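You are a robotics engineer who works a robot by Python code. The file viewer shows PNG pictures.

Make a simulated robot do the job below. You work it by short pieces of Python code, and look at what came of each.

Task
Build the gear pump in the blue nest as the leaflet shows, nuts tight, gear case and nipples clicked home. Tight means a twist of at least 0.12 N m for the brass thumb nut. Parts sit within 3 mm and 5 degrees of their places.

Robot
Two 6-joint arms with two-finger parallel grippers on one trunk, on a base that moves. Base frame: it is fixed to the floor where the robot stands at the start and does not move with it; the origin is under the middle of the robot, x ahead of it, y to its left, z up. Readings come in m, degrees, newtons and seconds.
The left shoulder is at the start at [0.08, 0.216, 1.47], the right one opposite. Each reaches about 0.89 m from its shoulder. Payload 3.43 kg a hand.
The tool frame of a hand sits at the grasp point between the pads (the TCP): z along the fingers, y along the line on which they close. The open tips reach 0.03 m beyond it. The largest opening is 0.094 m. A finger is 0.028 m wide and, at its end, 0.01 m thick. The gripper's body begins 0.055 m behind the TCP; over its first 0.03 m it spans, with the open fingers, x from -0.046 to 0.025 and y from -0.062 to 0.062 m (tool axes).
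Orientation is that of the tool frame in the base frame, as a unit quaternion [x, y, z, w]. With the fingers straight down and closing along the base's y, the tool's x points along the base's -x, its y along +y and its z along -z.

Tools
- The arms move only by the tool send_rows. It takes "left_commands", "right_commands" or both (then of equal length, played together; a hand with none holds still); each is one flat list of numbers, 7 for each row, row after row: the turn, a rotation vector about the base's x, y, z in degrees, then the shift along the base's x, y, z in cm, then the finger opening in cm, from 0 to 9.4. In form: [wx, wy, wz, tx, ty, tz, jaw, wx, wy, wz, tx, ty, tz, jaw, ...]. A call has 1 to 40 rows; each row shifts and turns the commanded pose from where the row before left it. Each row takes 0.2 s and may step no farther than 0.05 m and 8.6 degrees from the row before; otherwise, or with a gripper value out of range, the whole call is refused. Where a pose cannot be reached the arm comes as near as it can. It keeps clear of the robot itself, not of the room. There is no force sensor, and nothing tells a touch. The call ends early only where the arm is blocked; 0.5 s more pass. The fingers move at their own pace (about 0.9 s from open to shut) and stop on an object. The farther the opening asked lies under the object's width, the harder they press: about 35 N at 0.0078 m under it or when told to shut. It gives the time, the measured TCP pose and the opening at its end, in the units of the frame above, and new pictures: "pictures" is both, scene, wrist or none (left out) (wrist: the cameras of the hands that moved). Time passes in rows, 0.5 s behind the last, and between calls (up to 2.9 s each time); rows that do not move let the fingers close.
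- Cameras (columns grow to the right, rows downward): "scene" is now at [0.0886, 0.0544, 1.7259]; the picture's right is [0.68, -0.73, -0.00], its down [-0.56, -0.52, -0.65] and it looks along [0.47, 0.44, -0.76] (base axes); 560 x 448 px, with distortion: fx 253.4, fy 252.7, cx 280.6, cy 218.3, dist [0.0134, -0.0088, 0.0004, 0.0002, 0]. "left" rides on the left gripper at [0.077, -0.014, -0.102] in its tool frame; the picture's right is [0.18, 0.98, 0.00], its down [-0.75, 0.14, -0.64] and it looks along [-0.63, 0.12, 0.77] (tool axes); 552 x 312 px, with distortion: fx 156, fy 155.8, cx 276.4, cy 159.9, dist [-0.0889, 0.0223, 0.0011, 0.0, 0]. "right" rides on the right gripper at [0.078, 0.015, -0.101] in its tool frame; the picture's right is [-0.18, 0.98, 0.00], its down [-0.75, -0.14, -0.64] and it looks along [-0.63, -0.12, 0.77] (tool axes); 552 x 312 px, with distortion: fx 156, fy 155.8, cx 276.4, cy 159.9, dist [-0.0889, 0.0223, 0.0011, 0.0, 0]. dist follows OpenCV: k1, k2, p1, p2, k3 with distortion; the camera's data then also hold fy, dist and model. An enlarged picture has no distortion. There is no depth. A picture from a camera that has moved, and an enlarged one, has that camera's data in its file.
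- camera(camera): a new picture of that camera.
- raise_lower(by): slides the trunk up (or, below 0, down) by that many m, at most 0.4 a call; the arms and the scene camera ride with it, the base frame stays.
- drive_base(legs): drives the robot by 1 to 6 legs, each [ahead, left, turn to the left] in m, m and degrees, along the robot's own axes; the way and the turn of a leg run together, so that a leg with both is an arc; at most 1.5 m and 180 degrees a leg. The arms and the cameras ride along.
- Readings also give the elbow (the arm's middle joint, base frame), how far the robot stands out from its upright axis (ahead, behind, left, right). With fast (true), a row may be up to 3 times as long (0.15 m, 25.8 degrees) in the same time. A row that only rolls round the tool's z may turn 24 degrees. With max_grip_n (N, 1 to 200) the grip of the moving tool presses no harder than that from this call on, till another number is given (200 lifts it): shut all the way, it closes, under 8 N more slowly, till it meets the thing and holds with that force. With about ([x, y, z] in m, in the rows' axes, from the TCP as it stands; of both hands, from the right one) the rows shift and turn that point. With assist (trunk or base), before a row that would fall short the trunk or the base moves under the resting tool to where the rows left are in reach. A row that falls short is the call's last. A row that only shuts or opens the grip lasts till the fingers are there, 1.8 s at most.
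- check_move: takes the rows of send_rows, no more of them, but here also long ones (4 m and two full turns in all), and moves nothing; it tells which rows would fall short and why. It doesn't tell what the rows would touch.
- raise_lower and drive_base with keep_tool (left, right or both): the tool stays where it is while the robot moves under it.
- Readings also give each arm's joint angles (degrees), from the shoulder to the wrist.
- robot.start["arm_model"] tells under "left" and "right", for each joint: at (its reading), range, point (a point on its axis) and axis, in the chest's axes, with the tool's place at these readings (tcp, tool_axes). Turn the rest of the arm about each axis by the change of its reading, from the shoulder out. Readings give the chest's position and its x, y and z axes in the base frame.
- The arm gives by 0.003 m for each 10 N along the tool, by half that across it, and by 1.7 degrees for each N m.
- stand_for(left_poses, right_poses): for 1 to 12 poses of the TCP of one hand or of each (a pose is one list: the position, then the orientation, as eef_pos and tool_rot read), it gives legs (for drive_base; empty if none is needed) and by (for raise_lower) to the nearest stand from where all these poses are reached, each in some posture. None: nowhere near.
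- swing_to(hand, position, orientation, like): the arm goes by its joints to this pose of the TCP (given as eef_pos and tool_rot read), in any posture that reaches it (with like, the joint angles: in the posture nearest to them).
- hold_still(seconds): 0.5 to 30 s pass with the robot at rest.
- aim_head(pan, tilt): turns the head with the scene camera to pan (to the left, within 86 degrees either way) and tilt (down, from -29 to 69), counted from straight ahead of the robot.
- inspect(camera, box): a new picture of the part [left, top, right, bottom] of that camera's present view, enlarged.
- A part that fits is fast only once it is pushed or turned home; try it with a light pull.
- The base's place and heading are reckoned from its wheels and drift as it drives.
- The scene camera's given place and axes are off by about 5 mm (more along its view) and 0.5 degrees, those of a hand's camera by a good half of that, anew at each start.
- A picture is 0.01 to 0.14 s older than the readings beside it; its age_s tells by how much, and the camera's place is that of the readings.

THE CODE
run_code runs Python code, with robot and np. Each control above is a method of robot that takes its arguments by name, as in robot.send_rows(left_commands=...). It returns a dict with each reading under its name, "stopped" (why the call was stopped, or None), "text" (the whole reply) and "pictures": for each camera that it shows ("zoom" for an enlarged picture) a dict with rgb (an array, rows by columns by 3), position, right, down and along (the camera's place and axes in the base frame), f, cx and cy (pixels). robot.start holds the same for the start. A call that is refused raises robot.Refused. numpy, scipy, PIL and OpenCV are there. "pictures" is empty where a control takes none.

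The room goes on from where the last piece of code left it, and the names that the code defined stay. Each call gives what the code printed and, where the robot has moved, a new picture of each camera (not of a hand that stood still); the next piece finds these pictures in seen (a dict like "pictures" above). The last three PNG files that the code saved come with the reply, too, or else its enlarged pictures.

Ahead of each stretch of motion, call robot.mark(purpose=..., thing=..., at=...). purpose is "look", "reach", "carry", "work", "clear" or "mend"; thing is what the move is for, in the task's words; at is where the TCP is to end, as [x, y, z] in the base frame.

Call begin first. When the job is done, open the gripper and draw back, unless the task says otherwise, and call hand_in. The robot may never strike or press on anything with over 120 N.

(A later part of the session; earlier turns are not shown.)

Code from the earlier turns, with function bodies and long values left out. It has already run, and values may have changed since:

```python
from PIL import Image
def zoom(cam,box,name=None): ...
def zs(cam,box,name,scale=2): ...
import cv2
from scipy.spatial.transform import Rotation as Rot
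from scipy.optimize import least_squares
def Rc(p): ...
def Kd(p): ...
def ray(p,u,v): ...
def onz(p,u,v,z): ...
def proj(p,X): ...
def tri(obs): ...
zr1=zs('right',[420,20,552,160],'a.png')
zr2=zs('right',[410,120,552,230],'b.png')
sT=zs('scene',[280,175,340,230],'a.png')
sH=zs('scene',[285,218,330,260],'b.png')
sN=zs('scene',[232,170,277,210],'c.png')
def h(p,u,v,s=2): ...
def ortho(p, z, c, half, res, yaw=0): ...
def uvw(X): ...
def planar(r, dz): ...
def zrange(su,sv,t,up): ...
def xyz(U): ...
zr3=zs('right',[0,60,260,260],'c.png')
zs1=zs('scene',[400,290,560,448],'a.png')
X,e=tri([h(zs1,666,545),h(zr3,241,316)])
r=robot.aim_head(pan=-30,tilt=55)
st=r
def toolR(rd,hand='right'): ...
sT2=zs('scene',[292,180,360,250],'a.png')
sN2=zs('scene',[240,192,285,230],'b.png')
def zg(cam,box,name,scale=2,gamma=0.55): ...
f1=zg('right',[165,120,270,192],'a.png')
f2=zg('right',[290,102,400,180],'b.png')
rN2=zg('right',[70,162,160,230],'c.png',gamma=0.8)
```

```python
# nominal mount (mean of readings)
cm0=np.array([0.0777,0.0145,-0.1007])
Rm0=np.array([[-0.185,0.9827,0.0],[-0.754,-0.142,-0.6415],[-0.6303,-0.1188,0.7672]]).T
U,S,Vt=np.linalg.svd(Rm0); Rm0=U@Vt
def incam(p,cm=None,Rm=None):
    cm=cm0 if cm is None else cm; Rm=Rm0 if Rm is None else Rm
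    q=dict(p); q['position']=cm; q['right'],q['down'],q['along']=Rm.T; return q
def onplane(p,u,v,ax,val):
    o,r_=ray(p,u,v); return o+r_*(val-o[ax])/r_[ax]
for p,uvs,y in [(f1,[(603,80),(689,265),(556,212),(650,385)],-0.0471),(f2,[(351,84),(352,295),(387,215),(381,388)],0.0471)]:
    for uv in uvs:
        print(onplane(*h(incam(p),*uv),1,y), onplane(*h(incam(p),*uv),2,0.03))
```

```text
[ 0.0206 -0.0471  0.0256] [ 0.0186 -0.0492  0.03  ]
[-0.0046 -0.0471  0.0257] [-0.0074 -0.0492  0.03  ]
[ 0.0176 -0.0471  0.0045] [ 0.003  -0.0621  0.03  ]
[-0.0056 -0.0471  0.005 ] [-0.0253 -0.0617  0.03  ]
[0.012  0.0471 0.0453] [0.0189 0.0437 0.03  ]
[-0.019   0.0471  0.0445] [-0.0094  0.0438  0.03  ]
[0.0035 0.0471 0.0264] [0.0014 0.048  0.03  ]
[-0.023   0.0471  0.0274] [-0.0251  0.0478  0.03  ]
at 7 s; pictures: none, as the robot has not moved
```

```python
THd=24.7
RT=Rot.from_euler('z',THd,degrees=True).as_matrix()   # table->base
R_down=np.diag([-1.,1.,-1.])
def Rz(a): return Rot.from_euler('z',a,degrees=True).as_matrix()
def yaw_of(R):  # heading of tool -x in table frame
    d=RT.T@(-R[:,0]); return np.degrees(np.arctan2(d[1],d[0]))
class C: pass
cmd=C(); cmd.p=uvw([0.2787,0.7852,0.9995]); cmd.yaw=59.75-THd; cmd.jaw=9.4
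LOG=[]
def state(r):
    R=toolR(r); zt=RT.T@R[:,2]
    s='t=%.1f tcp %s yaw %.2f tilt(%.2f,%.2f) w=%.4f J=%s chest z %.4f | cmd %s yaw %.2f'%(r['time_s'],uvw(r['right_eef_pos']),yaw_of(R),np.degrees(zt[0]),np.degrees(zt[1]),r['right_gripper_width'],r['right_joint angles'],r['chest position'][2],cmd.p,cmd.yaw)
    if r['stopped']: s+=' STOPPED: '+str(r['stopped'])
    return s
def plan(wps,step=0.035,astep=7.5,ease=True,smooth=2):
    # wps: list of (u,v,z,yaw,jaw); None keeps the value
    P=[np.r_[cmd.p,cmd.yaw,cmd.jaw]]
    for w in wps:
        P.append(np.array([P[-1][i] if (i>=len(w) or w[i] is None) else w[i] for i in range(5)],float))
    P=np.array(P)
    Q=P
    if len(P)>2 and smooth:
        # round the corners
        out=[P[0]]
        for i in range(1,len(P)-1):
            a,b,c=P[i-1],P[i],P[i+1]
            la,lc=np.linalg.norm((b-a)[:3]),np.linalg.norm((c-b)[:3])
            rr=min(0.45*la,0.45*lc,0.015*smooth)
            if rr<1e-4: out.append(b); continue
            p0=b+(a-b)*rr/la; p2=b+(c-b)*rr/lc
            for t in np.linspace(0,1,9): out.append((1-t)**2*p0+2*t*(1-t)*b+t*t*p2)
        out.append(P[-1]); Q=np.array(out)
    dl=np.maximum(np.linalg.norm(np.diff(Q[:,:3],axis=0),axis=1)/step,np.abs(np.diff(Q[:,3]))/astep)+1e-9
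    s=np.r_[0,np.cumsum(dl)]; S=s[-1]
    if ease and S>1.5:
        n=int(np.ceil(S+1.0)); w=np.ones(n); w[0]=0.55; w[-1]=0.45
        if n>5: w[-2]=0.8
        while S*w.max()/w.sum()>1.0: w=np.insert(w,1,1.0)
    else: w=np.ones(max(1,int(np.ceil(S-1e-6))))
    ts=np.r_[0,np.cumsum(w)]/w.sum()*S
    return np.stack([np.interp(ts,s,Q[:,i]) for i in range(5)],1)
def torows(T):
    rows=[]
    for a,b in zip(T[:-1],T[1:]):
        d=RT@(b[:3]-a[:3])*100
        rows+= [0.,0.,float(b[3]-a[3]),float(d[0]),float(d[1]),float(d[2]),float(np.clip(b[4],0,9.4))]
    return rows
def chk(wps,**k):
    r=robot.check_move(right_commands=torows(plan(wps,**k))); print(r['text']); return r
def send(T,**kw):
    global last
    r=robot.send_rows(right_commands=torows(T),**kw)
    cmd.p=T[-1,:3].copy(); cmd.yaw=float(T[-1,3]); cmd.jaw=float(T[-1,4]); last=r; LOG.append((r,T[-1].copy()))
    print(state(r)); 
    if r['stopped'] or 'short' in r['text']: print(r['text'])
    return r
def go(wps,step=0.035,astep=7.5,ease=True,smooth=2,**kw): return send(plan(wps,step,astep,ease,smooth),**kw)
def mark(purpose,thing,at): robot.mark(purpose=purpose,thing=thing,at=[float(x) for x in xyz(at)])
print(cmd.p,cmd.yaw)
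chk([(0.68,0.40,1.02,25),(0.68,0.2,1.0,15),(0.683,0.11,0.985,12),(0.683,0.11,0.92,12)])
```

```text
[0.5813 0.5969 0.9995] 35.05
every row is in reach
at 7 s; pictures: scene
```

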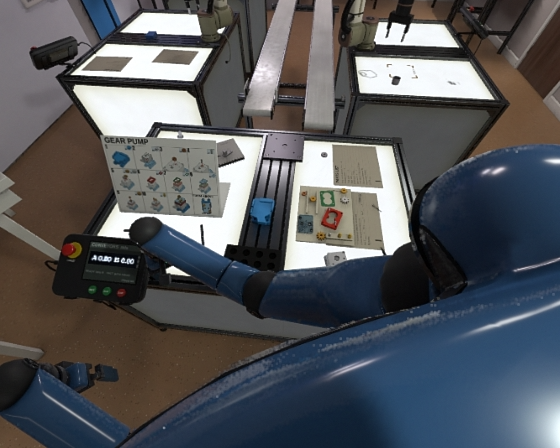

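```python
V={}   # views: name -> dict(pics, reading, cmd)
def view(name,*ps): V[name]=dict(p=list(ps),r=last,cmd=np.r_[cmd.p,cmd.yaw])
last=st
rT2=zg('right',[0,110,80,215],'a.png',gamma=0.8)
view('v0',rN2,rT2)
mark('reach','pump housing',(0.683,0.11,0.92))
r=go([(0.665,0.24,1.0,17)])
```

```text
t=10.1 tcp [0.6642 0.2406 0.9977] yaw 16.88 tilt(0.13,0.22) w=0.0942 J=[8.2, -4.7, 0.0, 119.2, 0.0, -114.2, 9.9] chest z 1.4694 | cmd [0.665 0.24  1.   ] yaw 17.00
at 10 s; pictures: scene, right, a.png
```

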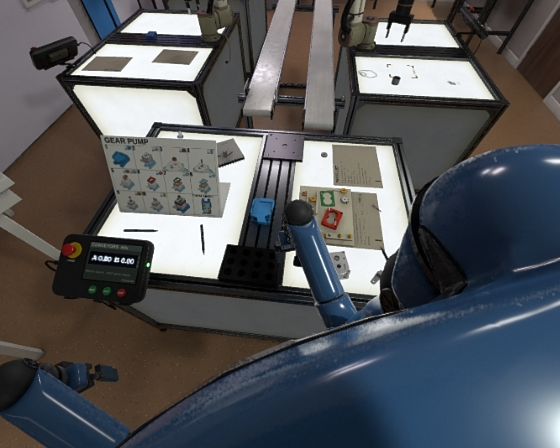

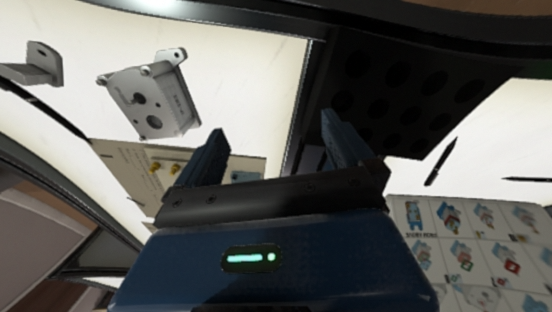

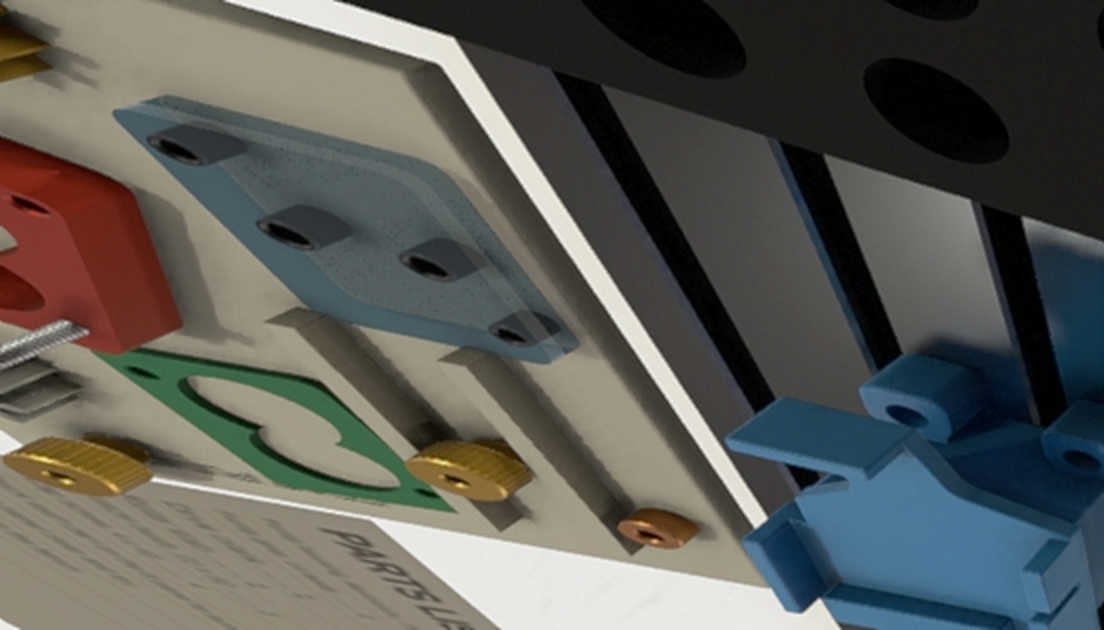

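```python
rH3=zg('right',[90,42,210,145],'a.png',gamma=0.9)
rT3=zg('right',[130,130,290,200],'b.png',gamma=0.9)
sH3=zg('scene',[318,240,358,285],'c.png',gamma=0.9)
view('v1',rH3,rT3)
R=toolR(last); p=rH3; print(R.T@(p['position']-np.array(last['right_eef_pos'])),(R.T@Rc(p)).T.ravel())
```

```text
[ 0.0794  0.0137 -0.1003] [-0.1848  0.9828  0.0015 -0.7531 -0.1407 -0.6427 -0.6314 -0.1199  0.7661]
at 10 s; pictures: a.png, b.png, c.png
```

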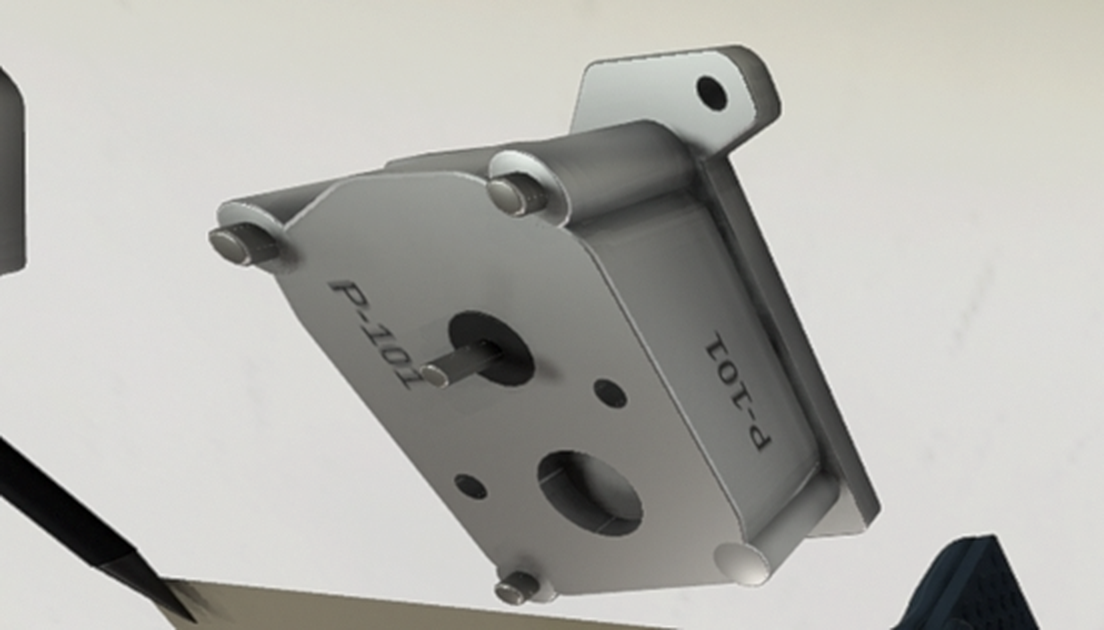

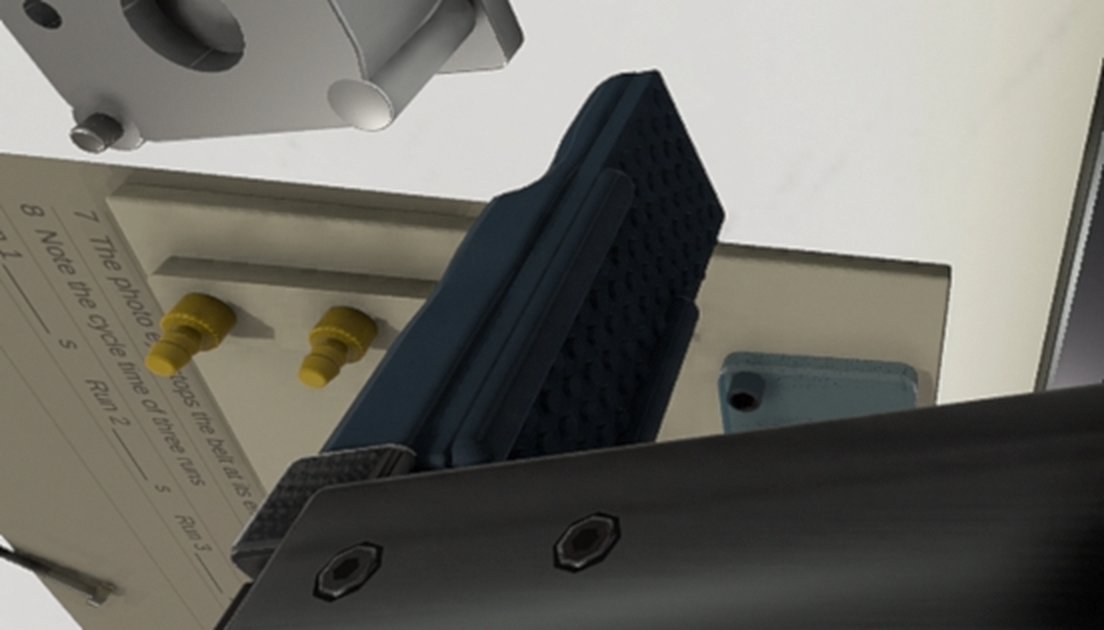

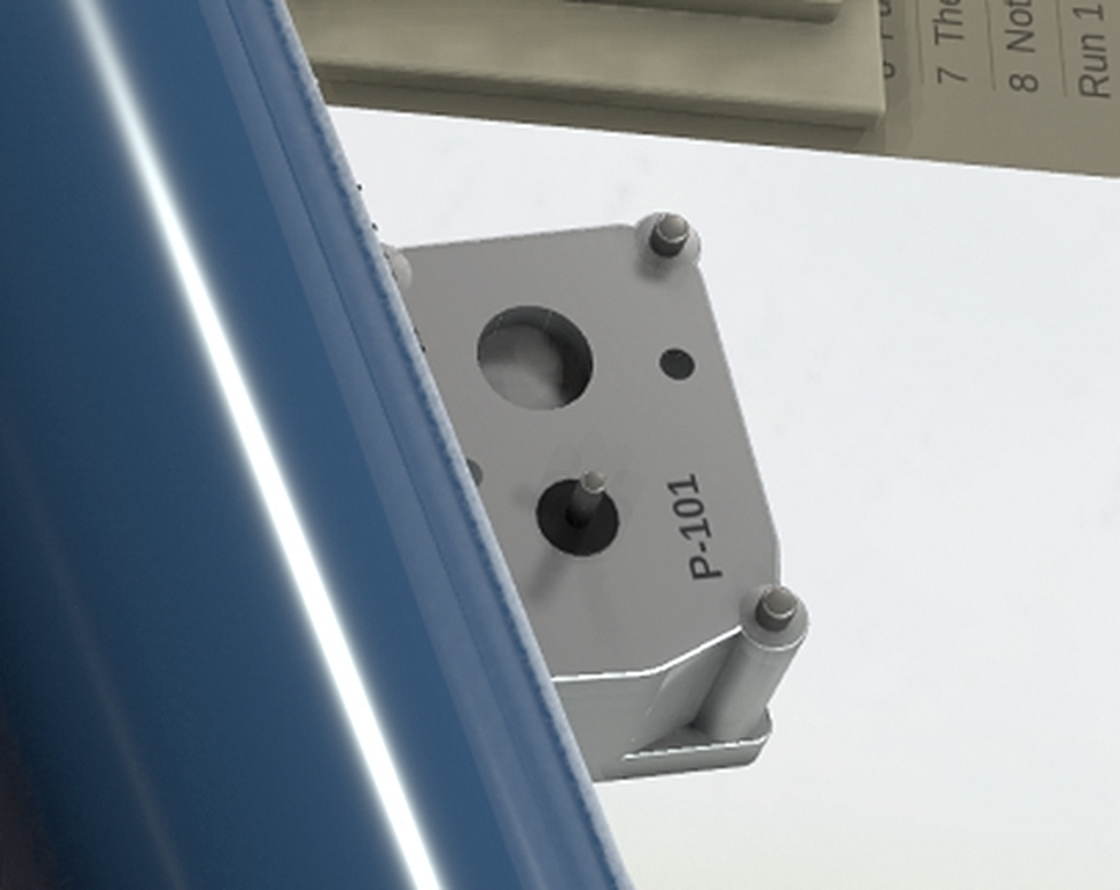

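```python
from scipy.ndimage import map_coordinates, gaussian_filter
def T_(p):  # picture in the table frame
    q=dict(p); q['position']=RT.T@np.array(p['position']); q['right'],q['down'],q['along']=(RT.T@Rc(p)).T; return q
def feat(p):
    if 'feat' not in p: p['feat']=np.stack([gaussian_filter(np.sqrt(p['rgb'][...,i].astype(float)/255.),0.6) for i in range(3)],-1)
    return p['feat']
def edges(p,uv,n,w,pol=0):
    F=feat(p); ts=np.arange(-w,w+.01,0.25)
    X=uv[:,None,:]+ts[None,:,None]*n[:,None,:]
    prof=np.stack([map_coordinates(F[...,i],[X[...,1],X[...,0]],order=1,mode='nearest') for i in range(3)],-1)
    g=np.gradient(prof,0.25,axis=1); G=np.linalg.norm(g,axis=-1)
    if pol: G=G*(np.sign(g.sum(-1))==pol)
    G=gaussian_filter(G,(0,1.0))
    k=np.argmax(G*(1-0.3*(ts/w)**2),1); out=np.zeros(len(uv)); st=G[np.arange(len(uv)),k]
    for i,kk in enumerate(k):
        a=max(kk-3,0); b=min(kk+4,len(ts)); ww=np.clip(G[i,a:b]-0.5*st[i],0,None)
        out[i]=(ts[a:b]*ww).sum()/max(ww.sum(),1e-9)
    H,W=F.shape[:2]; ok=(uv[:,0]>2)&(uv[:,0]<W-3)&(uv[:,1]>2)&(uv[:,1]<H-3)
    return uv+out[:,None]*n,st*ok
def circ(c,r,a): return np.stack([c[0]+r*np.cos(a),c[1]+r*np.sin(a),np.full_like(a,c[2])],1)
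def backz(p,uv,z):
    K,d=Kd(p); x=np.c_[(uv[:,0]-K[0,2])/K[0,0],(uv[:,1]-K[1,2])/K[1,1],np.ones(len(uv))]@Rc(p).T
    o=np.array(p['position']); return o+x*((z-o[2])/x[:,2])[:,None]
def fitcirc(p,uv0,z,r,arc=(0,360),ws=(3,2,1.5),pol=0,fixr=False,c0=None):
    c=onz(*h(p,*uv0),z) if c0 is None else np.array([c0[0],c0[1],z]); 
    arcs=arc if isinstance(arc,list) else [arc]
    a=np.concatenate([np.radians(np.arange(a0,a1,5.)) for a0,a1 in arcs])
    for w in ws:
        uv=proj(p,circ(c,r,a)); t=proj(p,circ(c,r,a+1e-3))-uv; n=np.c_[t[:,1],-t[:,0]]; n/=np.linalg.norm(n,axis=1)[:,None]
        n*=np.sign(((proj(p,circ(c,r*1.01,a))-uv)*n).sum(1))[:,None]
        E,s=edges(p,uv,n,w,pol); wt=np.sqrt(np.clip(s/np.percentile(s,70),0,1))
        X=backz(p,E,z); sc=np.abs(((proj(p,circ(c,r+1e-3,a))-uv)*n).sum(1))/1e-3
        f=lambda x:wt*sc*(np.hypot(X[:,0]-x[0],X[:,1]-x[1])-(r if fixr else x[2]))
        so=least_squares(f,[c[0],c[1],r],loss='cauchy',f_scale=0.3,x_scale=1e-3); c=np.array([so.x[0],so.x[1],z]); r=r if fixr else so.x[2]
    return dict(c=c,r=r,uv=proj(p,c)[0],res=float(np.median(np.abs(so.fun))),E=E)
def draw(p,curves,name,scale=2,gamma=0.8,crop=None,dots=()):
    a=(255*(p['rgb']/255.)**gamma).astype(np.uint8); im=cv2.resize(a,None,fx=scale,fy=scale,interpolation=cv2.INTER_CUBIC)
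    cols=[(255,0,255),(0,255,255),(255,255,0),(0,255,0),(255,80,0)]
    for i,X in enumerate(curves):
        uv=((proj(p,X)+.5)*scale-.5)
        if len(uv)==1: cv2.drawMarker(im,tuple(int(round(x)) for x in uv[0]),cols[i%5],cv2.MARKER_CROSS,9,1)
        else: cv2.polylines(im,[np.round(uv*16).astype(np.int32)],False,cols[i%5],1,cv2.LINE_AA,4)
    for uv in dots: cv2.circle(im,tuple(int(round(x)) for x in (np.array(uv)+.5)*scale-.5),1,(255,0,0),-1)
    if crop: im=im[crop[1]:crop[3],crop[0]:crop[2]]
    if name: Image.fromarray(im).save(name)
    return im
A360=np.radians(np.arange(0,361,5.))
# views: name -> (camera, stance)
VW={'s0':('s',0),'r0':('r',0),'s1':('s',1),'r1':('r',1),'s2':('s',2),'v0':('r',2),'v1':('r',2),'s3':('s',2)}
OB=[]  # (point,view,pic,u,v,sigma px)
def ob(pt,vw,p,uv,sig=0.6): OB.append((pt,vw,T_(p),(uv[0]+.5)/2-.5,(uv[1]+.5)/2-.5,sig))
def obc(pt,vw,p,uv,z,r,**k):
    q=T_(p); f=fitcirc(q,uv,z,r,**k); OB.append((pt,vw,q,f['uv'][0],f['uv'][1],0.25)); print(pt,vw,'r=%.4f res=%.2f'%(f['r'],f['res']),np.round(f['uv']*2+.5-np.array(uv),1)); return f
for vw,p,d in [('s0',sH,dict(lug=(241,733),hL=(390,424),hR=(618,370),bore=(489,343),sb=(482,475))),('r0',zr1,dict(lug=(759,97),hL=(831,332),hR=(611,480),bore=(733,429),sb=(734,356))),('v1',rH3,dict(lug=(712,93),hL=(610,394),hR=(471,487),bore=(590,493),sb=(492,348))),('s3',sH3,dict(hR=(677,364),bore=(535,357),sb=(578,517)))]:
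    for k,uv in d.items(): obc(k,vw,p,uv,0.876 if k=='lug' else 0.918,dict(lug=.003,hL=.003,hR=.003,bore=.0102,sb=.0073)[k])
for vw,p,d in [('s0',sH,dict(st=(487,427),pNL=(343,556),pNR=(637,562),pFR=(646,252),cFL=(367,251))),('r0',zr1,dict(st=(811,376),pNL=(932,199),pNR=(600,389),pFR=(621,544))),('v1',rH3,dict(st=(435,376),pNL=(503,198),pNR=(225,246),pFR=(508,592),cFL=(741,563))),('s3',sH3,dict(st=(593,482),pNR=(780,602),pFR=(671,226))),
 ('s0',sT,dict(bg=(372,677),sg=(863,291),n1=(413,213),n2=(886,175),bush=(312,135),shaft=(493,666),rNL=(447,522),rNR=(612,602),rFR=(753,456),gFL=(564,176),gNR=(687,326),nip1=(634,681),nip2=(774,714),cFLh=(161,419),cL=(158,493),cR=(263,515),cNR=(261,593),trNL=(8,695),trFR=(1002,187))),
 ('r0',zr2,dict(bg=(812,118),sg=(383,502),n1=(810,386),n2=(389,549),bush=(909,376),shaft=(700,197),rNL=(737,249),rNR=(546,287),rFR=(441,408),gFL=(626,446),gNR=(496,429),nip1=(565,262),nip2=(414,314),trFR=(279,556),cNR=(950,99),cR=(950,152))),
 ('s2',sT2,dict(bg=(499,701),sg=(799,246),n1=(397,235),n2=(787,130),bush=(280,166),shaft=(610,680),rNL=(517,537),rNR=(682,592),rFR=(756,423),gFL=(504,169),gNR=(652,300),nip1=(741,679),nip2=(868,690),cFLh=(232,472),cL=(254,548),cR=(351,554),cNR=(373,633),trNL=(173,772),trFR=(875,118))),
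 ('v0',rT2,dict(n1=(455,479),n2=(57,476),bush=(647,533),rNL=(30,205),gFL=(426,493),gNR=(143,372),cNR=(176,149),cR=(287,233),cL=(428,266),cFLh=(514,333))),
 ('v1',rT3,dict(nip1=(312,377),nip2=(159,364),cNR=(743,399),trNL=(950,268))),
 ('s0',sN,dict(NhR=(591,621),NfwL=(379,565),NfwR=(519,600),Nr1=(691,416),Nr2=(708,421),Nl1=(289,402),Nl2=(305,407),NbL=(526,257),NbR=(743,310))),
 ('s2',sN2,dict(NhR=(671,658),NhL=(380,624),NfwL=(454,693),NfwR=(637,712),Nr1=(765,410),Nr2=(792,413),Nl1=(269,474),Nl2=(298,477),NbL=(486,209),NbR=(779,238))),
 ('v0',rN2,dict(NhR=(444,159),NhL=(717,228),NfwL=(384,243),NfwR=(165,196),Nr1=(214,360),Nr2=(191,354),Nl1=(652,407),Nl2=(624,400),NbL=(589,496),NbR=(312,444),bush=(44,344)))]:
    for k,uv in d.items(): ob(k,vw,p,uv,0.7)
```

```text
lug s0 r=0.0028 res=0.05 [ 0.1 -0.4]
hL s0 r=0.0029 res=0.07 [ 0.3 -0.3]
hR s0 r=0.0029 res=0.05 [ 0.6 -0. ]
bore s0 r=0.0101 res=0.07 [-1.2 -0.2]
sb s0 r=0.0071 res=0.13 [-0.1 -0.3]
lug r0 r=0.0029 res=0.06 [-0.6 -0.8]
hL r0 r=0.0029 res=0.07 [-1.3  0. ]
hR r0 r=0.0028 res=0.06 [ 0.5 -0.1]
bore r0 r=0.0103 res=0.09 [-1.9  1.9]
sb r0 r=0.0073 res=0.21 [-2.2  0.7]
lug v1 r=0.0029 res=0.07 [-0.6  0.2]
hL v1 r=0.0030 res=0.05 [-0.2 -0.6]
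hR v1 r=0.0030 res=0.04 [-0.7 -0.7]
bore v1 r=0.0104 res=0.05 [0.6 1.5]
sb v1 r=0.0074 res=0.18 [-0.3  1.2]
hR s3 r=0.0029 res=0.07 [-0.4 -0.1]
bore s3 r=0.0101 res=0.07 [-0.5  0.4]
sb s3 r=0.0070 res=0.17 [-1.  0.]
at 10 s; pictures: none, as the robot has not moved
```

```python
from scipy.sparse import lil_matrix
def corr(p,m,st=None,dv=None):
    R=Rc(p); o=np.array(p['position'],float)
    o=o+R@m[:3]; R=R@Rot.from_rotvec(m[3:6]).as_matrix()
    if dv is not None: o=o+dv[:3]; R=Rot.from_rotvec(dv[3:6]).as_matrix()@R
    if st is not None:
        Q=Rot.from_rotvec([0,0,st[2]]).as_matrix(); o=Q@o+np.array([st[0],st[1],0]); R=Q@R
    q=dict(p); q['position']=o; q['right'],q['down'],q['along']=R.T; return q
FING=[(incam(f1),(603,80),1,-1),(incam(f1),(689,265),-1,-1),(incam(f2),(351,84),1,1),(incam(f2),(352,295),-1,1)]
def BA(sigp=0.0004,sigr=0.0008,verbose=True,extra=None,fing=True):
    names=sorted({o[0] for o in OB}); names=[n for n in names if len({o[1] for o in OB if o[0]==n})>1]
    obs=[o for o in OB if o[0] in names]; vws=sorted(VW)
    X0=np.array([tri([(o[2],o[3],o[4]) for o in obs if o[0]==n])[0] for n in names])
    n0=12+6+3; nv=6*len(vws)
    def unpack(x): return dict(s=x[:6],r=x[6:12]),{0:x[12:15],1:x[15:18],2:None},x[18:21],{v:x[n0+6*i:n0+6*i+6] for i,v in enumerate(vws)},dict(zip(names,x[n0+nv:].reshape(-1,3)))
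    groups={}
    for o in obs: groups.setdefault((o[1],o[2]['f'],o[2]['cx'],o[2]['cy']),[]).append(o)
    def f(x):
        m,stn,fg,dv,P=unpack(x); out=[]
        for key,g in groups.items():
            vw=key[0]; q=corr(g[0][2],m[VW[vw][0]],stn[VW[vw][1]],dv[vw])
            uv=proj(q,np.array([P[o[0]] for o in g])); out.append(((uv-np.array([o[3:5] for o in g]))/np.array([o[5] for o in g])[:,None]).ravel())
        out+= [m['s'][:3]/0.005,m['s'][3:]/0.009,m['r'][:3]/0.003,m['r'][3:]/0.005,stn[0]/[.01,.01,.015],stn[1]/[.004,.004,.006],(fg-[0,0.0138,0.03])/[0.004,0.001,0.0004]]
        for v in vws: out.append(dv[v]/np.array([sigp]*3+[sigr]*3))
        if fing:
            for p,uv,sx,sy in FING:
                out.append((proj(corr(p,m['r']),[fg[0]+sx*fg[1],sy*0.0471,fg[2]])[0]-np.array(h(p,*uv)[1:]))/1.2)
        if extra: out.append(extra(P))
        return np.concatenate(out)
    x0=np.r_[np.zeros(18),0,0.0138,0.03,np.zeros(nv),X0.ravel()]
    so=least_squares(f,x0,x_scale=1e-3,loss='soft_l1',f_scale=1.5,max_nfev=30)
    m,stn,fg,dv,P=unpack(so.x)
    sd=np.sqrt(np.diag(np.linalg.inv(so.jac.T@so.jac)))
    if verbose:
        print('cost',so.cost,len(so.fun)-len(x0)); print('scene',m['s'],sd[:6]); print('right',m['r'],sd[6:12]); print('cam in tool',cm0+Rm0@m['r'][:3]); print(stn,fg,sd[18:21])
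        for v in vws: print(v,dv[v])
        i=0
        for key,g in groups.items():
            for o in g:
                e=so.fun[i:i+2]*o[5]; i+=2
                if np.hypot(*e)>2*o[5]+.3: print('  big',o[0],o[1],e)
    return m,stn,fg,dv,P
def flat(P): return np.array([(P['hL'][2]-P['hR'][2]),(P['bore'][2]-P['sb'][2]),(P['hL'][2]-P['sb'][2]),P['n1'][2]-P['n2'][2],P['nip1'][2]-P['nip2'][2],P['rNL'][2]-P['rNR'][2],P['rFR'][2]-P['rNR'][2],P['trNL'][2]-P['trFR'][2],P['cFLh'][2]-P['cNR'][2]])/0.0003
m,stn,fg,dv,P=BA(extra=flat)
for k,v in P.items(): print(k,v)
```

```text
cost 185.2651149040099 166
scene [ 0.0007  0.0034 -0.0042 -0.0041 -0.0045 -0.0007] [0.0019 0.0032 0.0036 0.0026 0.0026 0.0025]
right [ 0.0036  0.0044 -0.0048 -0.0066  0.0077 -0.0026] [0.0008 0.0021 0.0027 0.0024 0.0018 0.0018]
cam in tool [ 0.0768  0.018  -0.1072]
{0: array([ 0.0008,  0.0026, -0.0136]), 1: array([ 0.,  0., -0.]), 2: None} [0.0004 0.0141 0.0283] [0.0026 0.0003 0.0019]
r0 [ 0.0001  0.0011  0.0002  0.0006 -0.0005 -0.0008]
r1 [-0. -0. -0.  0. -0. -0.]
s0 [-0.     -0.0006  0.0002 -0.0003 -0.0002 -0.0039]
s1 [ 0. -0. -0. -0.  0. -0.]
s2 [ 0.      0.0001 -0.0001 -0.0001  0.0006  0.003 ]
s3 [ 0.0001  0.0003  0.      0.0008 -0.0001  0.0005]
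v0 [-0.0002  0.     -0.0001 -0.0002 -0.0001  0.0008]
v1 [ 0.0001  0.0058  0.0009  0.0003 -0.0006  0.0017]
  big pNR s0 [0.6834 2.3648]
  big cFL s0 [-1.9687 -0.1349]
  big pNL r0 [0.0474 1.8365]
  big pFR v1 [0.1065 1.7327]
  big cFL v1 [-3.5651 -1.0604]
  big sg r0 [-1.8211 -0.2582]
  big trFR r0 [1.0711 1.3734]
  big gNR v0 [-2.5899  0.0621]
  big cR v0 [3.3047 0.1393]
  big cL v0 [ 2.4556 -0.2232]
  big trNL v1 [-0.1732  1.8215]
  big NfwL s0 [-0.0524  2.8609]
  big NfwR s0 [-1.1233  2.1752]
  big NbL s0 [-0.7625 -2.4164]
  big NbR s0 [ 0.5385 -2.3282]
  big NfwR s2 [ 0.464  -1.6828]
NbL [0.8898 0.3936 0.9556]
NbR [0.8882 0.3453 0.9554]
NfwL [0.7918 0.3847 0.9598]
NfwR [0.791  0.3558 0.96  ]
NhL [0.8283 0.405  0.9226]
NhR [0.8264 0.3571 0.9217]
Nl1 [0.8287 0.4191 0.9618]
Nl2 [0.8282 0.4148 0.9619]
Nr1 [0.8511 0.3429 0.9586]
Nr2 [0.8513 0.339  0.9581]
bg [0.7875 0.1505 0.9068]
bore [0.6836 0.1014 0.9366]
bush [0.9886 0.2225 0.9037]
cFL [0.695  0.1283 0.9394]
cFLh [0.865  0.232  0.9025]
cL [0.8381 0.2245 0.9021]
cNR [0.8105 0.1873 0.9026]
cR [0.8386 0.195  0.9021]
gFL [1.0001 0.1478 0.8982]
gNR [0.9489 0.0998 0.8984]
hL [0.6607 0.1139 0.9364]
hR [0.6845 0.0772 0.9366]
lug [0.6144 0.1275 0.8963]
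n1 [0.959  0.1842 0.9096]
n2 [1.0152 0.0563 0.9099]
nip1 [0.7909 0.0831 0.924 ]
nip2 [0.7906 0.0464 0.924 ]
pFR [0.7078 0.0781 0.9424]
pNL [0.6261 0.114  0.9425]
pNR [0.6396 0.0637 0.9423]
rFR [0.8955 0.0711 0.9075]
rNL [0.8465 0.1455 0.9072]
rNR [0.831  0.096  0.9074]
sb [0.6545 0.0953 0.9366]
sg [0.9692 0.0541 0.9067]
shaft [0.7919 0.1196 0.9164]
st [0.6545 0.0954 0.9511]
trFR [1.0366 0.0228 0.8955]
trNL [0.7627 0.2437 0.8934]
at 10 s; pictures: none, as the robot has not moved
```

```python
sN3=zs('scene',[240,192,285,230],'a.png')
a=cv2.cvtColor(sN2['rgb'],cv2.COLOR_RGB2GRAY).astype(np.float32)[40:400,120:400]; b=cv2.cvtColor(sN3['rgb'],cv2.COLOR_RGB2GRAY).astype(np.float32)[40:400,120:400]
print(cv2.phaseCorrelate(a,b,cv2.createHanningWindow(a.shape[::-1],cv2.CV_32F)))
for p in (sN2,sN3,sH3): print({k:v for k,v in p.items() if k not in('rgb','feat')})
X=onz(sN2,280,220,0.94); print(proj(sN3,X))
print(last['text'])
print({k:v for k,v in rH3.items() if k not in('rgb','feat')})
print({k:v for k,v in seen['right'].items() if k not in('rgb','feat')})
```

```text
((-0.32045930903527164, -0.14397784758858734), 0.9500429065139205)
{'position': array([0.1618, 0.3541, 1.7187]), 'right': array([ 0.4954, -0.8687,  0.0002]), 'down': array([-0.7121, -0.4062, -0.5727]), 'along': array([ 0.4975,  0.2836, -0.8198]), 'f': 2962.1, 'cx': 491.3, 'cy': 308.3, 'age_s': 0.045}
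{'position': array([0.1616, 0.354 , 1.7187]), 'right': array([ 0.4953, -0.8687,  0.0001]), 'down': array([-0.712 , -0.4061, -0.5728]), 'along': array([ 0.4977,  0.2836, -0.8197]), 'f': 2962.1, 'cx': 491.3, 'cy': 308.3, 'age_s': 0.017}
{'position': array([0.1616, 0.354 , 1.7187]), 'right': array([ 0.4953, -0.8687,  0.0001]), 'down': array([-0.712 , -0.4061, -0.5728]), 'along': array([ 0.4977,  0.2836, -0.8197]), 'f': 2505.1, 'cx': -286.9, 'cy': -214.6, 'age_s': 0.017}
[[279.9594 220.0034]]
time_s: 10.1
left_eef_pos: [-0.0558, 0.7587, 0.9986]
left_tool_rot: [-0.498, 0.867, 0.001, 0.0]
left_gripper_width: 0.0939
left_joint angles: [28.9, -8.1, 0.0, 122.7, 0.0, -114.6, -28.9]
left_elbow: [-0.0645, 0.454, 1.1028]
right_eef_pos: [0.5029, 0.4961, 0.9977]
right_tool_rot: [-0.355, 0.935, 0.002, 0.001]
right_gripper_width: 0.0942
right_joint angles: [8.2, -4.7, 0.0, 119.2, 0.0, -114.2, 9.9]
right_elbow: [0.3149, 0.2578, 1.1074]
right joints allow a turn about the tool's z of: [160.0, -180.0]
trunk travel left (down, up): [-0.802, 0.038]
robot x, y, heading: [0.082, 0.2926, 59.9]
stands out: [0.438, 0.405, 0.418, 0.356]
chest position: [0.0822, 0.2911, 1.4694]
chest axes: [[0.5051, 0.863, -0.0001], [-0.863, 0.5051, -0.0001], [0.0, 0.0002, 1.0]]
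head pan, tilt: [-30.0, 55.0]
{'position': array([0.4344, 0.4532, 1.0978]), 'right': array([-0.514 ,  0.8578,  0.0021]), 'down': array([0.6563, 0.3917, 0.6447]), 'along': array([ 0.5523,  0.3328, -0.7644]), 'f': 428.6, 'cx': 649.8, 'cy': 356.3, 'age_s': 0.031}
{'position': array([0.4344, 0.4532, 1.0978]), 'right': array([-0.514 ,  0.8578,  0.0021]), 'down': array([0.6563, 0.3917, 0.6447]), 'along': array([ 0.5523,  0.3328, -0.7644]), 'f': 156.0, 'cx': 276.4, 'cy': 159.9, 'fy': 155.8, 'dist': array([-0.0889,  0.0223,  0.0011,  0.    ,  0.    ]), 'model': 'radial', 'age_s': 0.031}
at 10 s; pictures: a.png
```

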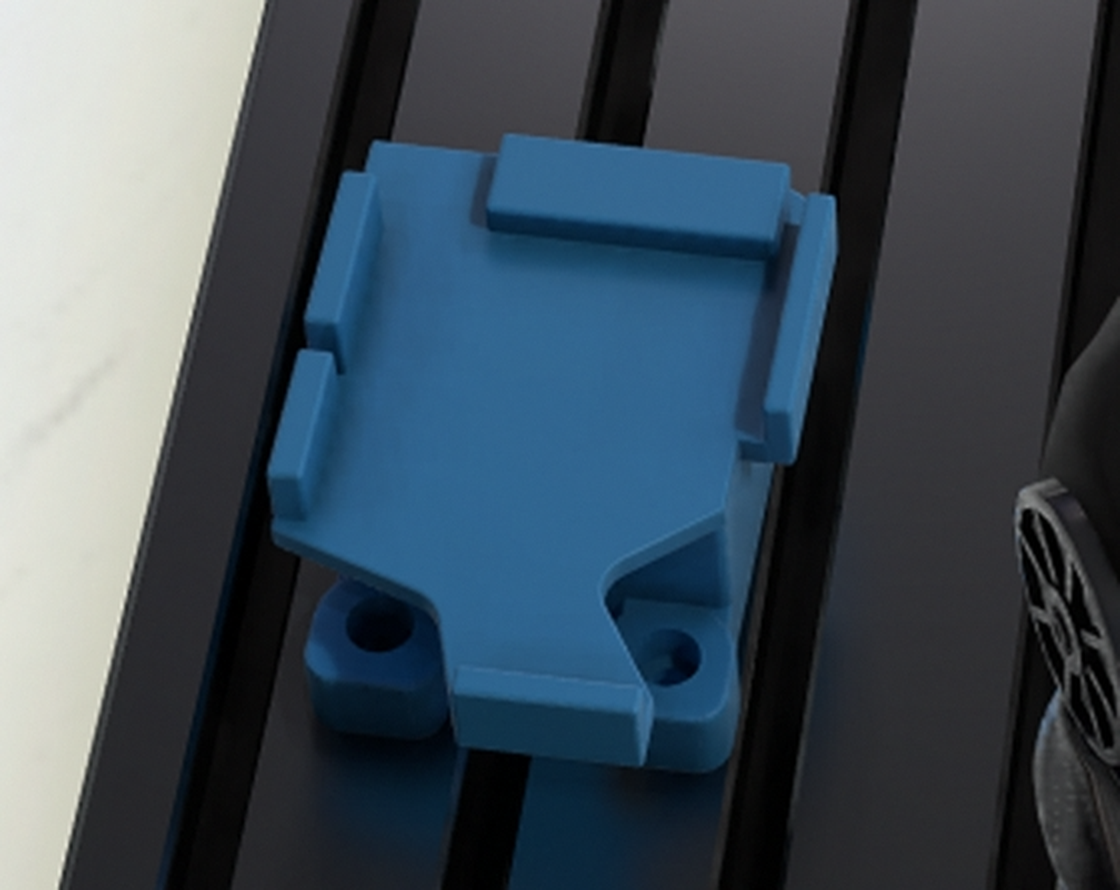

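```python
def corr(p,m,st=None,dv=None):
    R=Rc(p); o=np.array(p['position'],float)
    o=o+R@m[:3]; R=R@Rot.from_rotvec(m[3:6]).as_matrix()
    if dv is not None: o=o+dv[:3]; R=Rot.from_rotvec(dv[3:6]).as_matrix()@R
    if st is not None:
        Q=Rot.from_rotvec([0,0,st[2]]).as_matrix(); c=np.array([0.2,0.22,0]); o=Q@(o-c)+c+np.array([st[0],st[1],0]); R=Q@R
    q=dict(p); q['position']=o; q['right'],q['down'],q['along']=R.T
    if len(m)>6: q['f']=p['f']*(1+m[6])
    return q
def BA(sigp=0.0002,sigr=0.0003,verbose=True,extra=None,fing=True,sf=1e-5,use=None,loss='linear',sm=1.0):
    OBu=[o for o in OB if use is None or o[1] in use]
    names=sorted({o[0] for o in OBu}); names=[n for n in names if len({o[1] for o in OBu if o[0]==n})>1]
    obs=[o for o in OBu if o[0] in names]; vws=sorted({o[1] for o in obs})
    X0=np.array([tri([(o[2],o[3],o[4]) for o in obs if o[0]==n])[0] for n in names])
    n0=14+6+3; nv=6*len(vws)
    def unpack(x): return dict(s=x[:7],r=x[7:14]),{0:x[14:17],1:x[17:20],2:None},x[20:23],{v:x[n0+6*i:n0+6*i+6] for i,v in enumerate(vws)},dict(zip(names,x[n0+nv:].reshape(-1,3)))
    groups={}
    for o in obs: groups.setdefault((o[1],o[2]['f'],o[2]['cx'],o[2]['cy']),[]).append(o)
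    def f(x):
        m,stn,fg,dv,P=unpack(x); out=[]
        for key,g in groups.items():
            vw=key[0]; q=corr(g[0][2],m[VW[vw][0]],stn[VW[vw][1]],dv[vw])
            uv=proj(q,np.array([P[o[0]] for o in g])); out.append(((uv-np.array([o[3:5] for o in g]))/np.array([o[5] for o in g])[:,None]).ravel())
        out+= [m['s'][:3]/0.005/sm,m['s'][3:6]/0.009/sm,m['r'][:3]/0.003/sm,m['r'][3:6]/0.005/sm,[m['s'][6]/sf,m['r'][6]/sf],stn[0]/[.02,.02,.03],stn[1]/[.004,.004,.006],(fg-[0,0.0138,0.03])/[0.004,0.001,0.0004]]
        for v in vws: out.append(dv[v]/np.array([sigp]*3+[sigr]*3))
        if fing:
            for p,uv,sx,sy in FING:
                out.append((proj(corr(p,m['r']),[fg[0]+sx*fg[1],sy*0.0471,fg[2]])[0]-np.array(h(p,*uv)[1:]))/1.2)
        if extra: out.append(extra(P))
        return np.concatenate(out)
    x0=np.r_[np.zeros(20),0,0.0138,0.03,np.zeros(nv),X0.ravel()]
    so=least_squares(f,x0,x_scale=1e-3,max_nfev=40)
    if loss!='linear': so=least_squares(f,so.x,x_scale=1e-3,loss=loss,f_scale=2,max_nfev=40)
    m,stn,fg,dv,P=unpack(so.x)
    sd=np.sqrt(np.diag(np.linalg.inv(so.jac.T@so.jac)))
    if verbose:
        print('cost',so.cost,len(so.fun)-len(x0),so.status); print('scene',m['s'],sd[:7]); print('right',m['r'],sd[7:14]); print('cam in tool',cm0+Rm0@m['r'][:3]); print(stn,fg,sd[20:23])
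        for v in vws: print(v,dv[v])
        i=0
        for key,g in groups.items():
            for o in g:
                e=so.fun[i:i+2]*o[5]; i+=2
                if np.hypot(*e)>2*o[5]+.3: print('  big',o[0],o[1],e)
    return m,stn,fg,dv,P
m,stn,fg,dv,P=BA(sf=0.03,sm=3,fing=False)
for k in ('bore','hL','hR','trNL','trFR','n1','n2','NbL','NbR'): print(k,P[k])
```

```text
cost 88.63675545779199 149 2
scene [ 0.0005  0.0007  0.0068 -0.0053  0.0016  0.0041 -0.0172] [0.0017 0.0054 0.0077 0.0024 0.0021 0.0025 0.0054]
right [ 0.0038  0.0041  0.0006 -0.0088  0.0031  0.0024  0.0043] [0.0015 0.0054 0.0057 0.0028 0.0021 0.0022 0.005 ]
cam in tool [ 0.0735  0.0176 -0.1028]
{0: array([ 0.0007, -0.0035, -0.0209]), 1: array([-0.,  0.,  0.]), 2: None} [0.     0.0138 0.03  ] [0.004  0.001  0.0004]
r0 [-0.     -0.     -0.0001 -0.      0.     -0.    ]
s0 [ 0.      0.     -0.      0.     -0.0001  0.    ]
s2 [ 0.      0.0001 -0.      0.0001  0.      0.    ]
s3 [-0.     -0.0001  0.     -0.0001  0.0001 -0.0001]
v0 [-0.      0.     -0.0001  0.0001  0.0001 -0.    ]
v1 [ 0.     -0.      0.0002 -0.0001 -0.0001  0.    ]
  big pNR s0 [0.6633 1.9265]
  big NfwL s0 [-0.0295  2.6096]
  big NfwR s0 [-1.1029  2.2421]
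  big NbL s0 [-0.8205 -1.8689]
  big NbR s0 [ 0.4335 -1.9133]
bore [0.6881 0.0929 0.9282]
hL [0.6649 0.1059 0.9281]
hR [0.6888 0.0683 0.9282]
trNL [0.7717 0.2371 0.8819]
trFR [1.0495 0.0081 0.8842]
n1 [0.9707 0.1739 0.8998]
n2 [1.0269 0.0426 0.9003]
NbL [0.9014 0.3883 0.9469]
NbR [0.8993 0.339  0.9469]
at 10 s; pictures: none, as the robot has not moved
```

```python
m,stn,fg,dv,P=BA(extra=flat,loss='soft_l1')
for k,v in P.items(): print(k,v)
m2,stn2,fg2,dv2,P2=BA(extra=flat,loss='soft_l1',sf=0.01)
for k in ('bore','trNL','trFR','NbL'): print(k,P2[k])
```

```text
cost 91.35694786207486 166 2
scene [ 0.0022  0.0019 -0.0069 -0.0057  0.0007  0.0067 -0.    ] [0.0013 0.0017 0.0016 0.0017 0.0014 0.0013 0.    ]
right [ 0.0034  0.0034  0.0012 -0.005   0.0021  0.0033  0.    ] [0.0002 0.0009 0.0008 0.0019 0.001  0.0009 0.    ]
cam in tool [ 0.0737  0.0172 -0.102 ]
{0: array([ 0.0008, -0.003 , -0.0205]), 1: array([ 0.,  0., -0.]), 2: None} [-0.0003  0.0137  0.03  ] [0.0011 0.0003 0.0004]
r0 [ 0.0001 -0.     -0.0001 -0.      0.     -0.    ]
s0 [-0.0001  0.      0.0001  0.     -0.0001  0.    ]
s2 [-0.     -0.     -0.0001  0.      0.0002 -0.    ]
s3 [ 0.     -0.      0.     -0.     -0.0001 -0.    ]
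v0 [-0.     -0.     -0.0001  0.0001  0.0001 -0.    ]
v1 [-0.      0.0001  0.0002 -0.     -0.0001  0.    ]
  big pNR s0 [0.6338 2.1157]
  big pNL r0 [0.0555 1.766 ]
  big trNL v1 [-0.1035  2.1877]
  big NfwL s0 [-0.2043  3.4805]
  big NfwR s0 [-1.3124  2.9248]
  big NbL s0 [-0.8973 -2.2578]
  big NbR s0 [ 0.4662 -2.2437]
NbL [0.8998 0.3867 0.9461]
NbR [0.8974 0.3376 0.9462]
NfwL [0.7999 0.3787 0.9508]
NfwR [0.7985 0.3494 0.9512]
NhL [0.8374 0.399  0.9125]
NhR [0.8347 0.3503 0.912 ]
Nl1 [0.8382 0.4134 0.9525]
Nl2 [0.8376 0.409  0.9527]
Nr1 [0.8596 0.3357 0.9496]
Nr2 [0.8597 0.3317 0.9491]
bg [0.7922 0.1412 0.8978]
bore [0.6862 0.0929 0.9283]
bush [0.9979 0.212  0.8938]
cFL [0.7003 0.1196 0.9284]
cFLh [0.8719 0.223  0.8932]
cL [0.8439 0.2156 0.8934]
cNR [0.8159 0.1782 0.8934]
cR [0.8441 0.1853 0.8933]
gFL [1.0083 0.136  0.8883]
gNR [0.9561 0.0881 0.8881]
hL [0.6631 0.1058 0.9283]
hR [0.6869 0.0683 0.9283]
lug [0.6162 0.1201 0.8879]
n1 [0.967  0.1734 0.9   ]
n2 [1.0224 0.0429 0.9002]
nip1 [0.7949 0.073  0.9151]
nip2 [0.7942 0.0357 0.9151]
pFR [0.7105 0.0689 0.9341]
pNL [0.6281 0.1063 0.9346]
pNR [0.6412 0.0552 0.9344]
rFR [0.9006 0.0594 0.8983]
rNL [0.8518 0.1353 0.8981]
rNR [0.8356 0.0854 0.8983]
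sb [0.6566 0.087  0.9285]
sg [0.9739 0.0414 0.8985]
shaft [0.7963 0.1099 0.9076]
st [0.6566 0.0871 0.9431]
trFR [1.0453 0.0089 0.8836]
trNL [0.7686 0.2363 0.8836]
cost 87.22642513741579 166 2
scene [ 0.0019  0.0009  0.0023 -0.0061  0.0007  0.0052 -0.0111] [0.0014 0.0018 0.0036 0.0018 0.0016 0.0014 0.0039]
right [ 0.0034  0.0036  0.001  -0.0065  0.0028  0.0027  0.0031] [0.0002 0.001  0.0011 0.0022 0.0011 0.0009 0.0038]
cam in tool [ 0.0737  0.0172 -0.1023]
{0: array([ 0.001 , -0.0031, -0.0211]), 1: array([-0., -0.,  0.]), 2: None} [-0.0009  0.0137  0.03  ] [0.0011 0.0003 0.0004]
r0 [ 0.     -0.     -0.0001 -0.      0.     -0.    ]
s0 [-0.  0.  0.  0. -0.  0.]
s2 [ 0.      0.     -0.      0.      0.0001  0.    ]
s3 [-0.     -0.      0.     -0.0001 -0.     -0.    ]
v0 [-0.     -0.     -0.0001  0.0001  0.0001 -0.    ]
v1 [-0.      0.      0.0003 -0.     -0.0001  0.    ]
  big pNR s0 [0.6352 2.1189]
  big pNL r0 [0.0933 1.8353]
  big trNL v1 [-0.1126  1.9296]
  big NfwL s0 [-0.0881  3.3973]
  big NfwR s0 [-1.2075  2.8184]
  big NbL s0 [-0.8688 -2.0198]
  big NbR s0 [ 0.4502 -2.054 ]
bore [0.6872 0.0927 0.9279]
trNL [0.7697 0.2365 0.883 ]
trFR [1.048  0.0082 0.883 ]
NbL [0.9008 0.3875 0.9461]
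at 10 s; pictures: none, as the robot has not moved
```

```python
def CP(p,cam='r',stance=2): return corr(T_(p),m[cam],stn[stance])
def og(p,z,c,half,res,yaw=0,grid=0.01,gamma=0.8):
    im=ortho(p,z,c,half,res,yaw); im=(255*(im/255.)**gamma).astype(np.uint8).copy(); H,W=im.shape[:2]
    ov=im.copy()
    for a in np.arange(-np.floor(half[0]/grid),np.floor(half[0]/grid)+1)*grid:
        v=int(round((half[0]-a)/res-.5)); cv2.line(ov,(0,v),(W,v),(255,0,0),1); cv2.putText(im,'%d'%round(a*1000),(1,v-2),0,.35,(255,0,255),1)
    for b in np.arange(-np.floor(half[1]/grid),np.floor(half[1]/grid)+1)*grid:
        u=int(round((half[1]-b)/res-.5)); cv2.line(ov,(u,0),(u,H),(255,0,0),1); cv2.putText(im,'%d'%round(b*1000),(u+1,10),0,.35,(255,0,255),1)
    return cv2.addWeighted(ov,.3,im,.7,0)
def sv(ims,name): Image.fromarray(np.concatenate(ims,1)).save(name)
Hc=np.array([0.6693,0.0876]); Hy=11.25
sv([og(q,0.8879,Hc,[0.07,0.055],0.0002,Hy) for q in (CP(rH3),CP(sH,'s',0))],'a.png')
sv([og(q,0.8879,Hc,[0.07,0.055],0.0002,Hy) for q in (CP(zr1,'r',0),CP(sH3,'s'))],'b.png')
Nc=np.array([0.852,0.372]); Ny=-1.3
sv([og(q,0.9505,Nc,[0.07,0.055],0.0002,Ny,gamma=.6) for q in (CP(sN2,'s'),CP(rN2))],'c.png')
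```

```text
at 10 s; pictures: a.png, b.png, c.png
```

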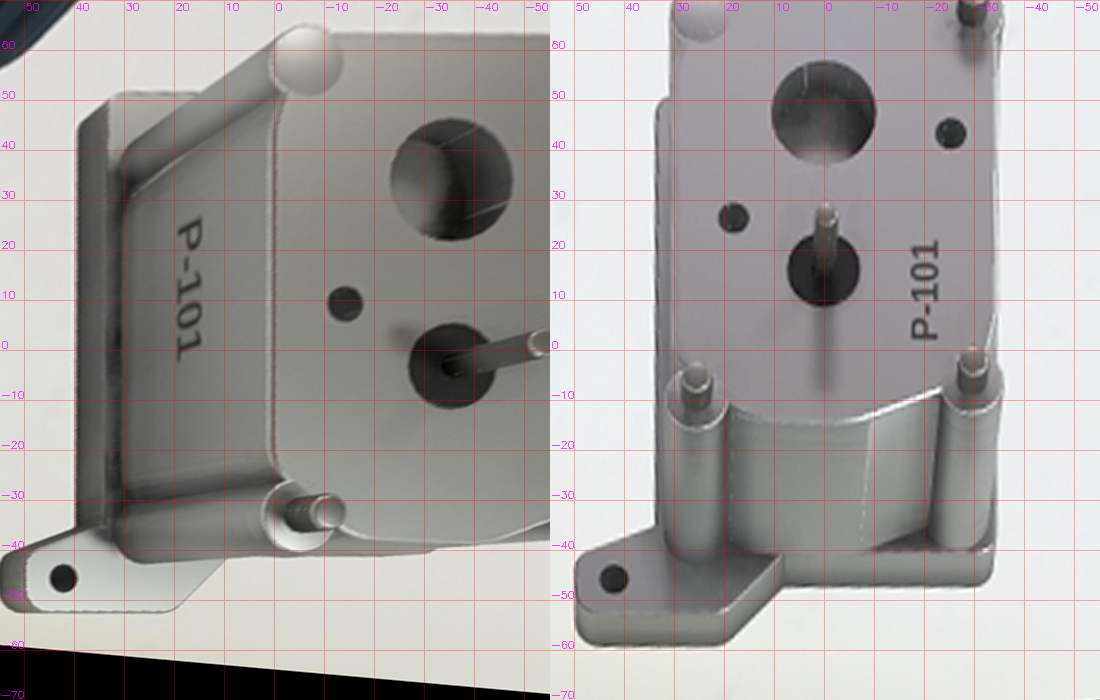

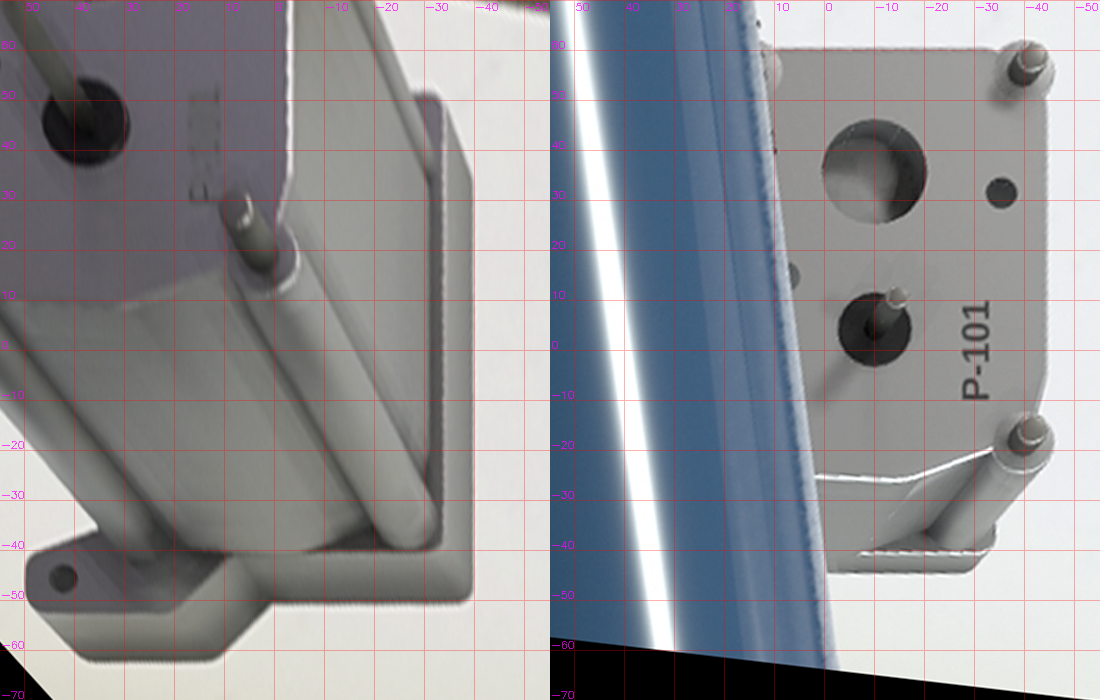

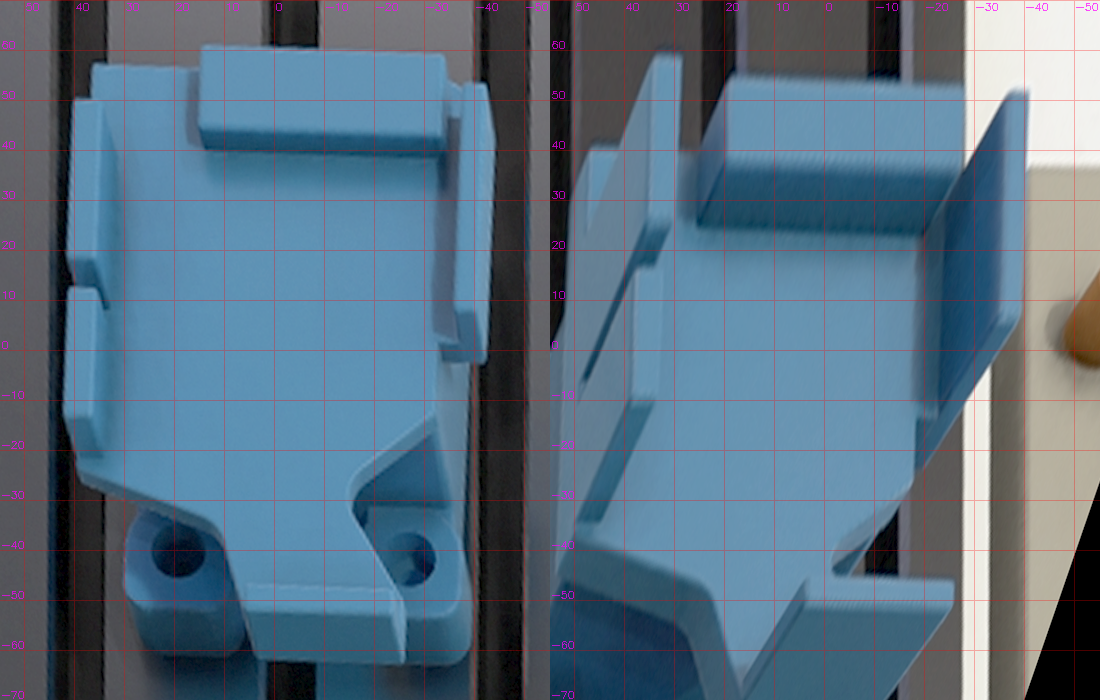

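```python
def show(p,name,crop=None,scale=2,gamma=0.6,contrast=None):
    a=p['rgb'].astype(float)/255
    if contrast: a=np.clip((a-contrast[0])/(contrast[1]-contrast[0]),0,1)
    a=(255*a**gamma).astype(np.uint8); im=cv2.resize(a,None,fx=scale,fy=scale,interpolation=cv2.INTER_CUBIC)
    if crop: im=im[crop[1]:crop[3],crop[0]:crop[2]]
    Image.fromarray(im).save(name)
def gr(p,name):
    g=p['rgb'][...,2].astype(np.uint8); g=cv2.createCLAHE(3.0,(6,6)).apply(g); Image.fromarray(cv2.resize(g,None,fx=2,fy=2,interpolation=cv2.INTER_CUBIC)).save(name)
gr(sN,'a.png'); gr(sN2,'b.png'); gr(rN2,'c.png')
```

```text
at 10 s; pictures: a.png, b.png, c.png
```

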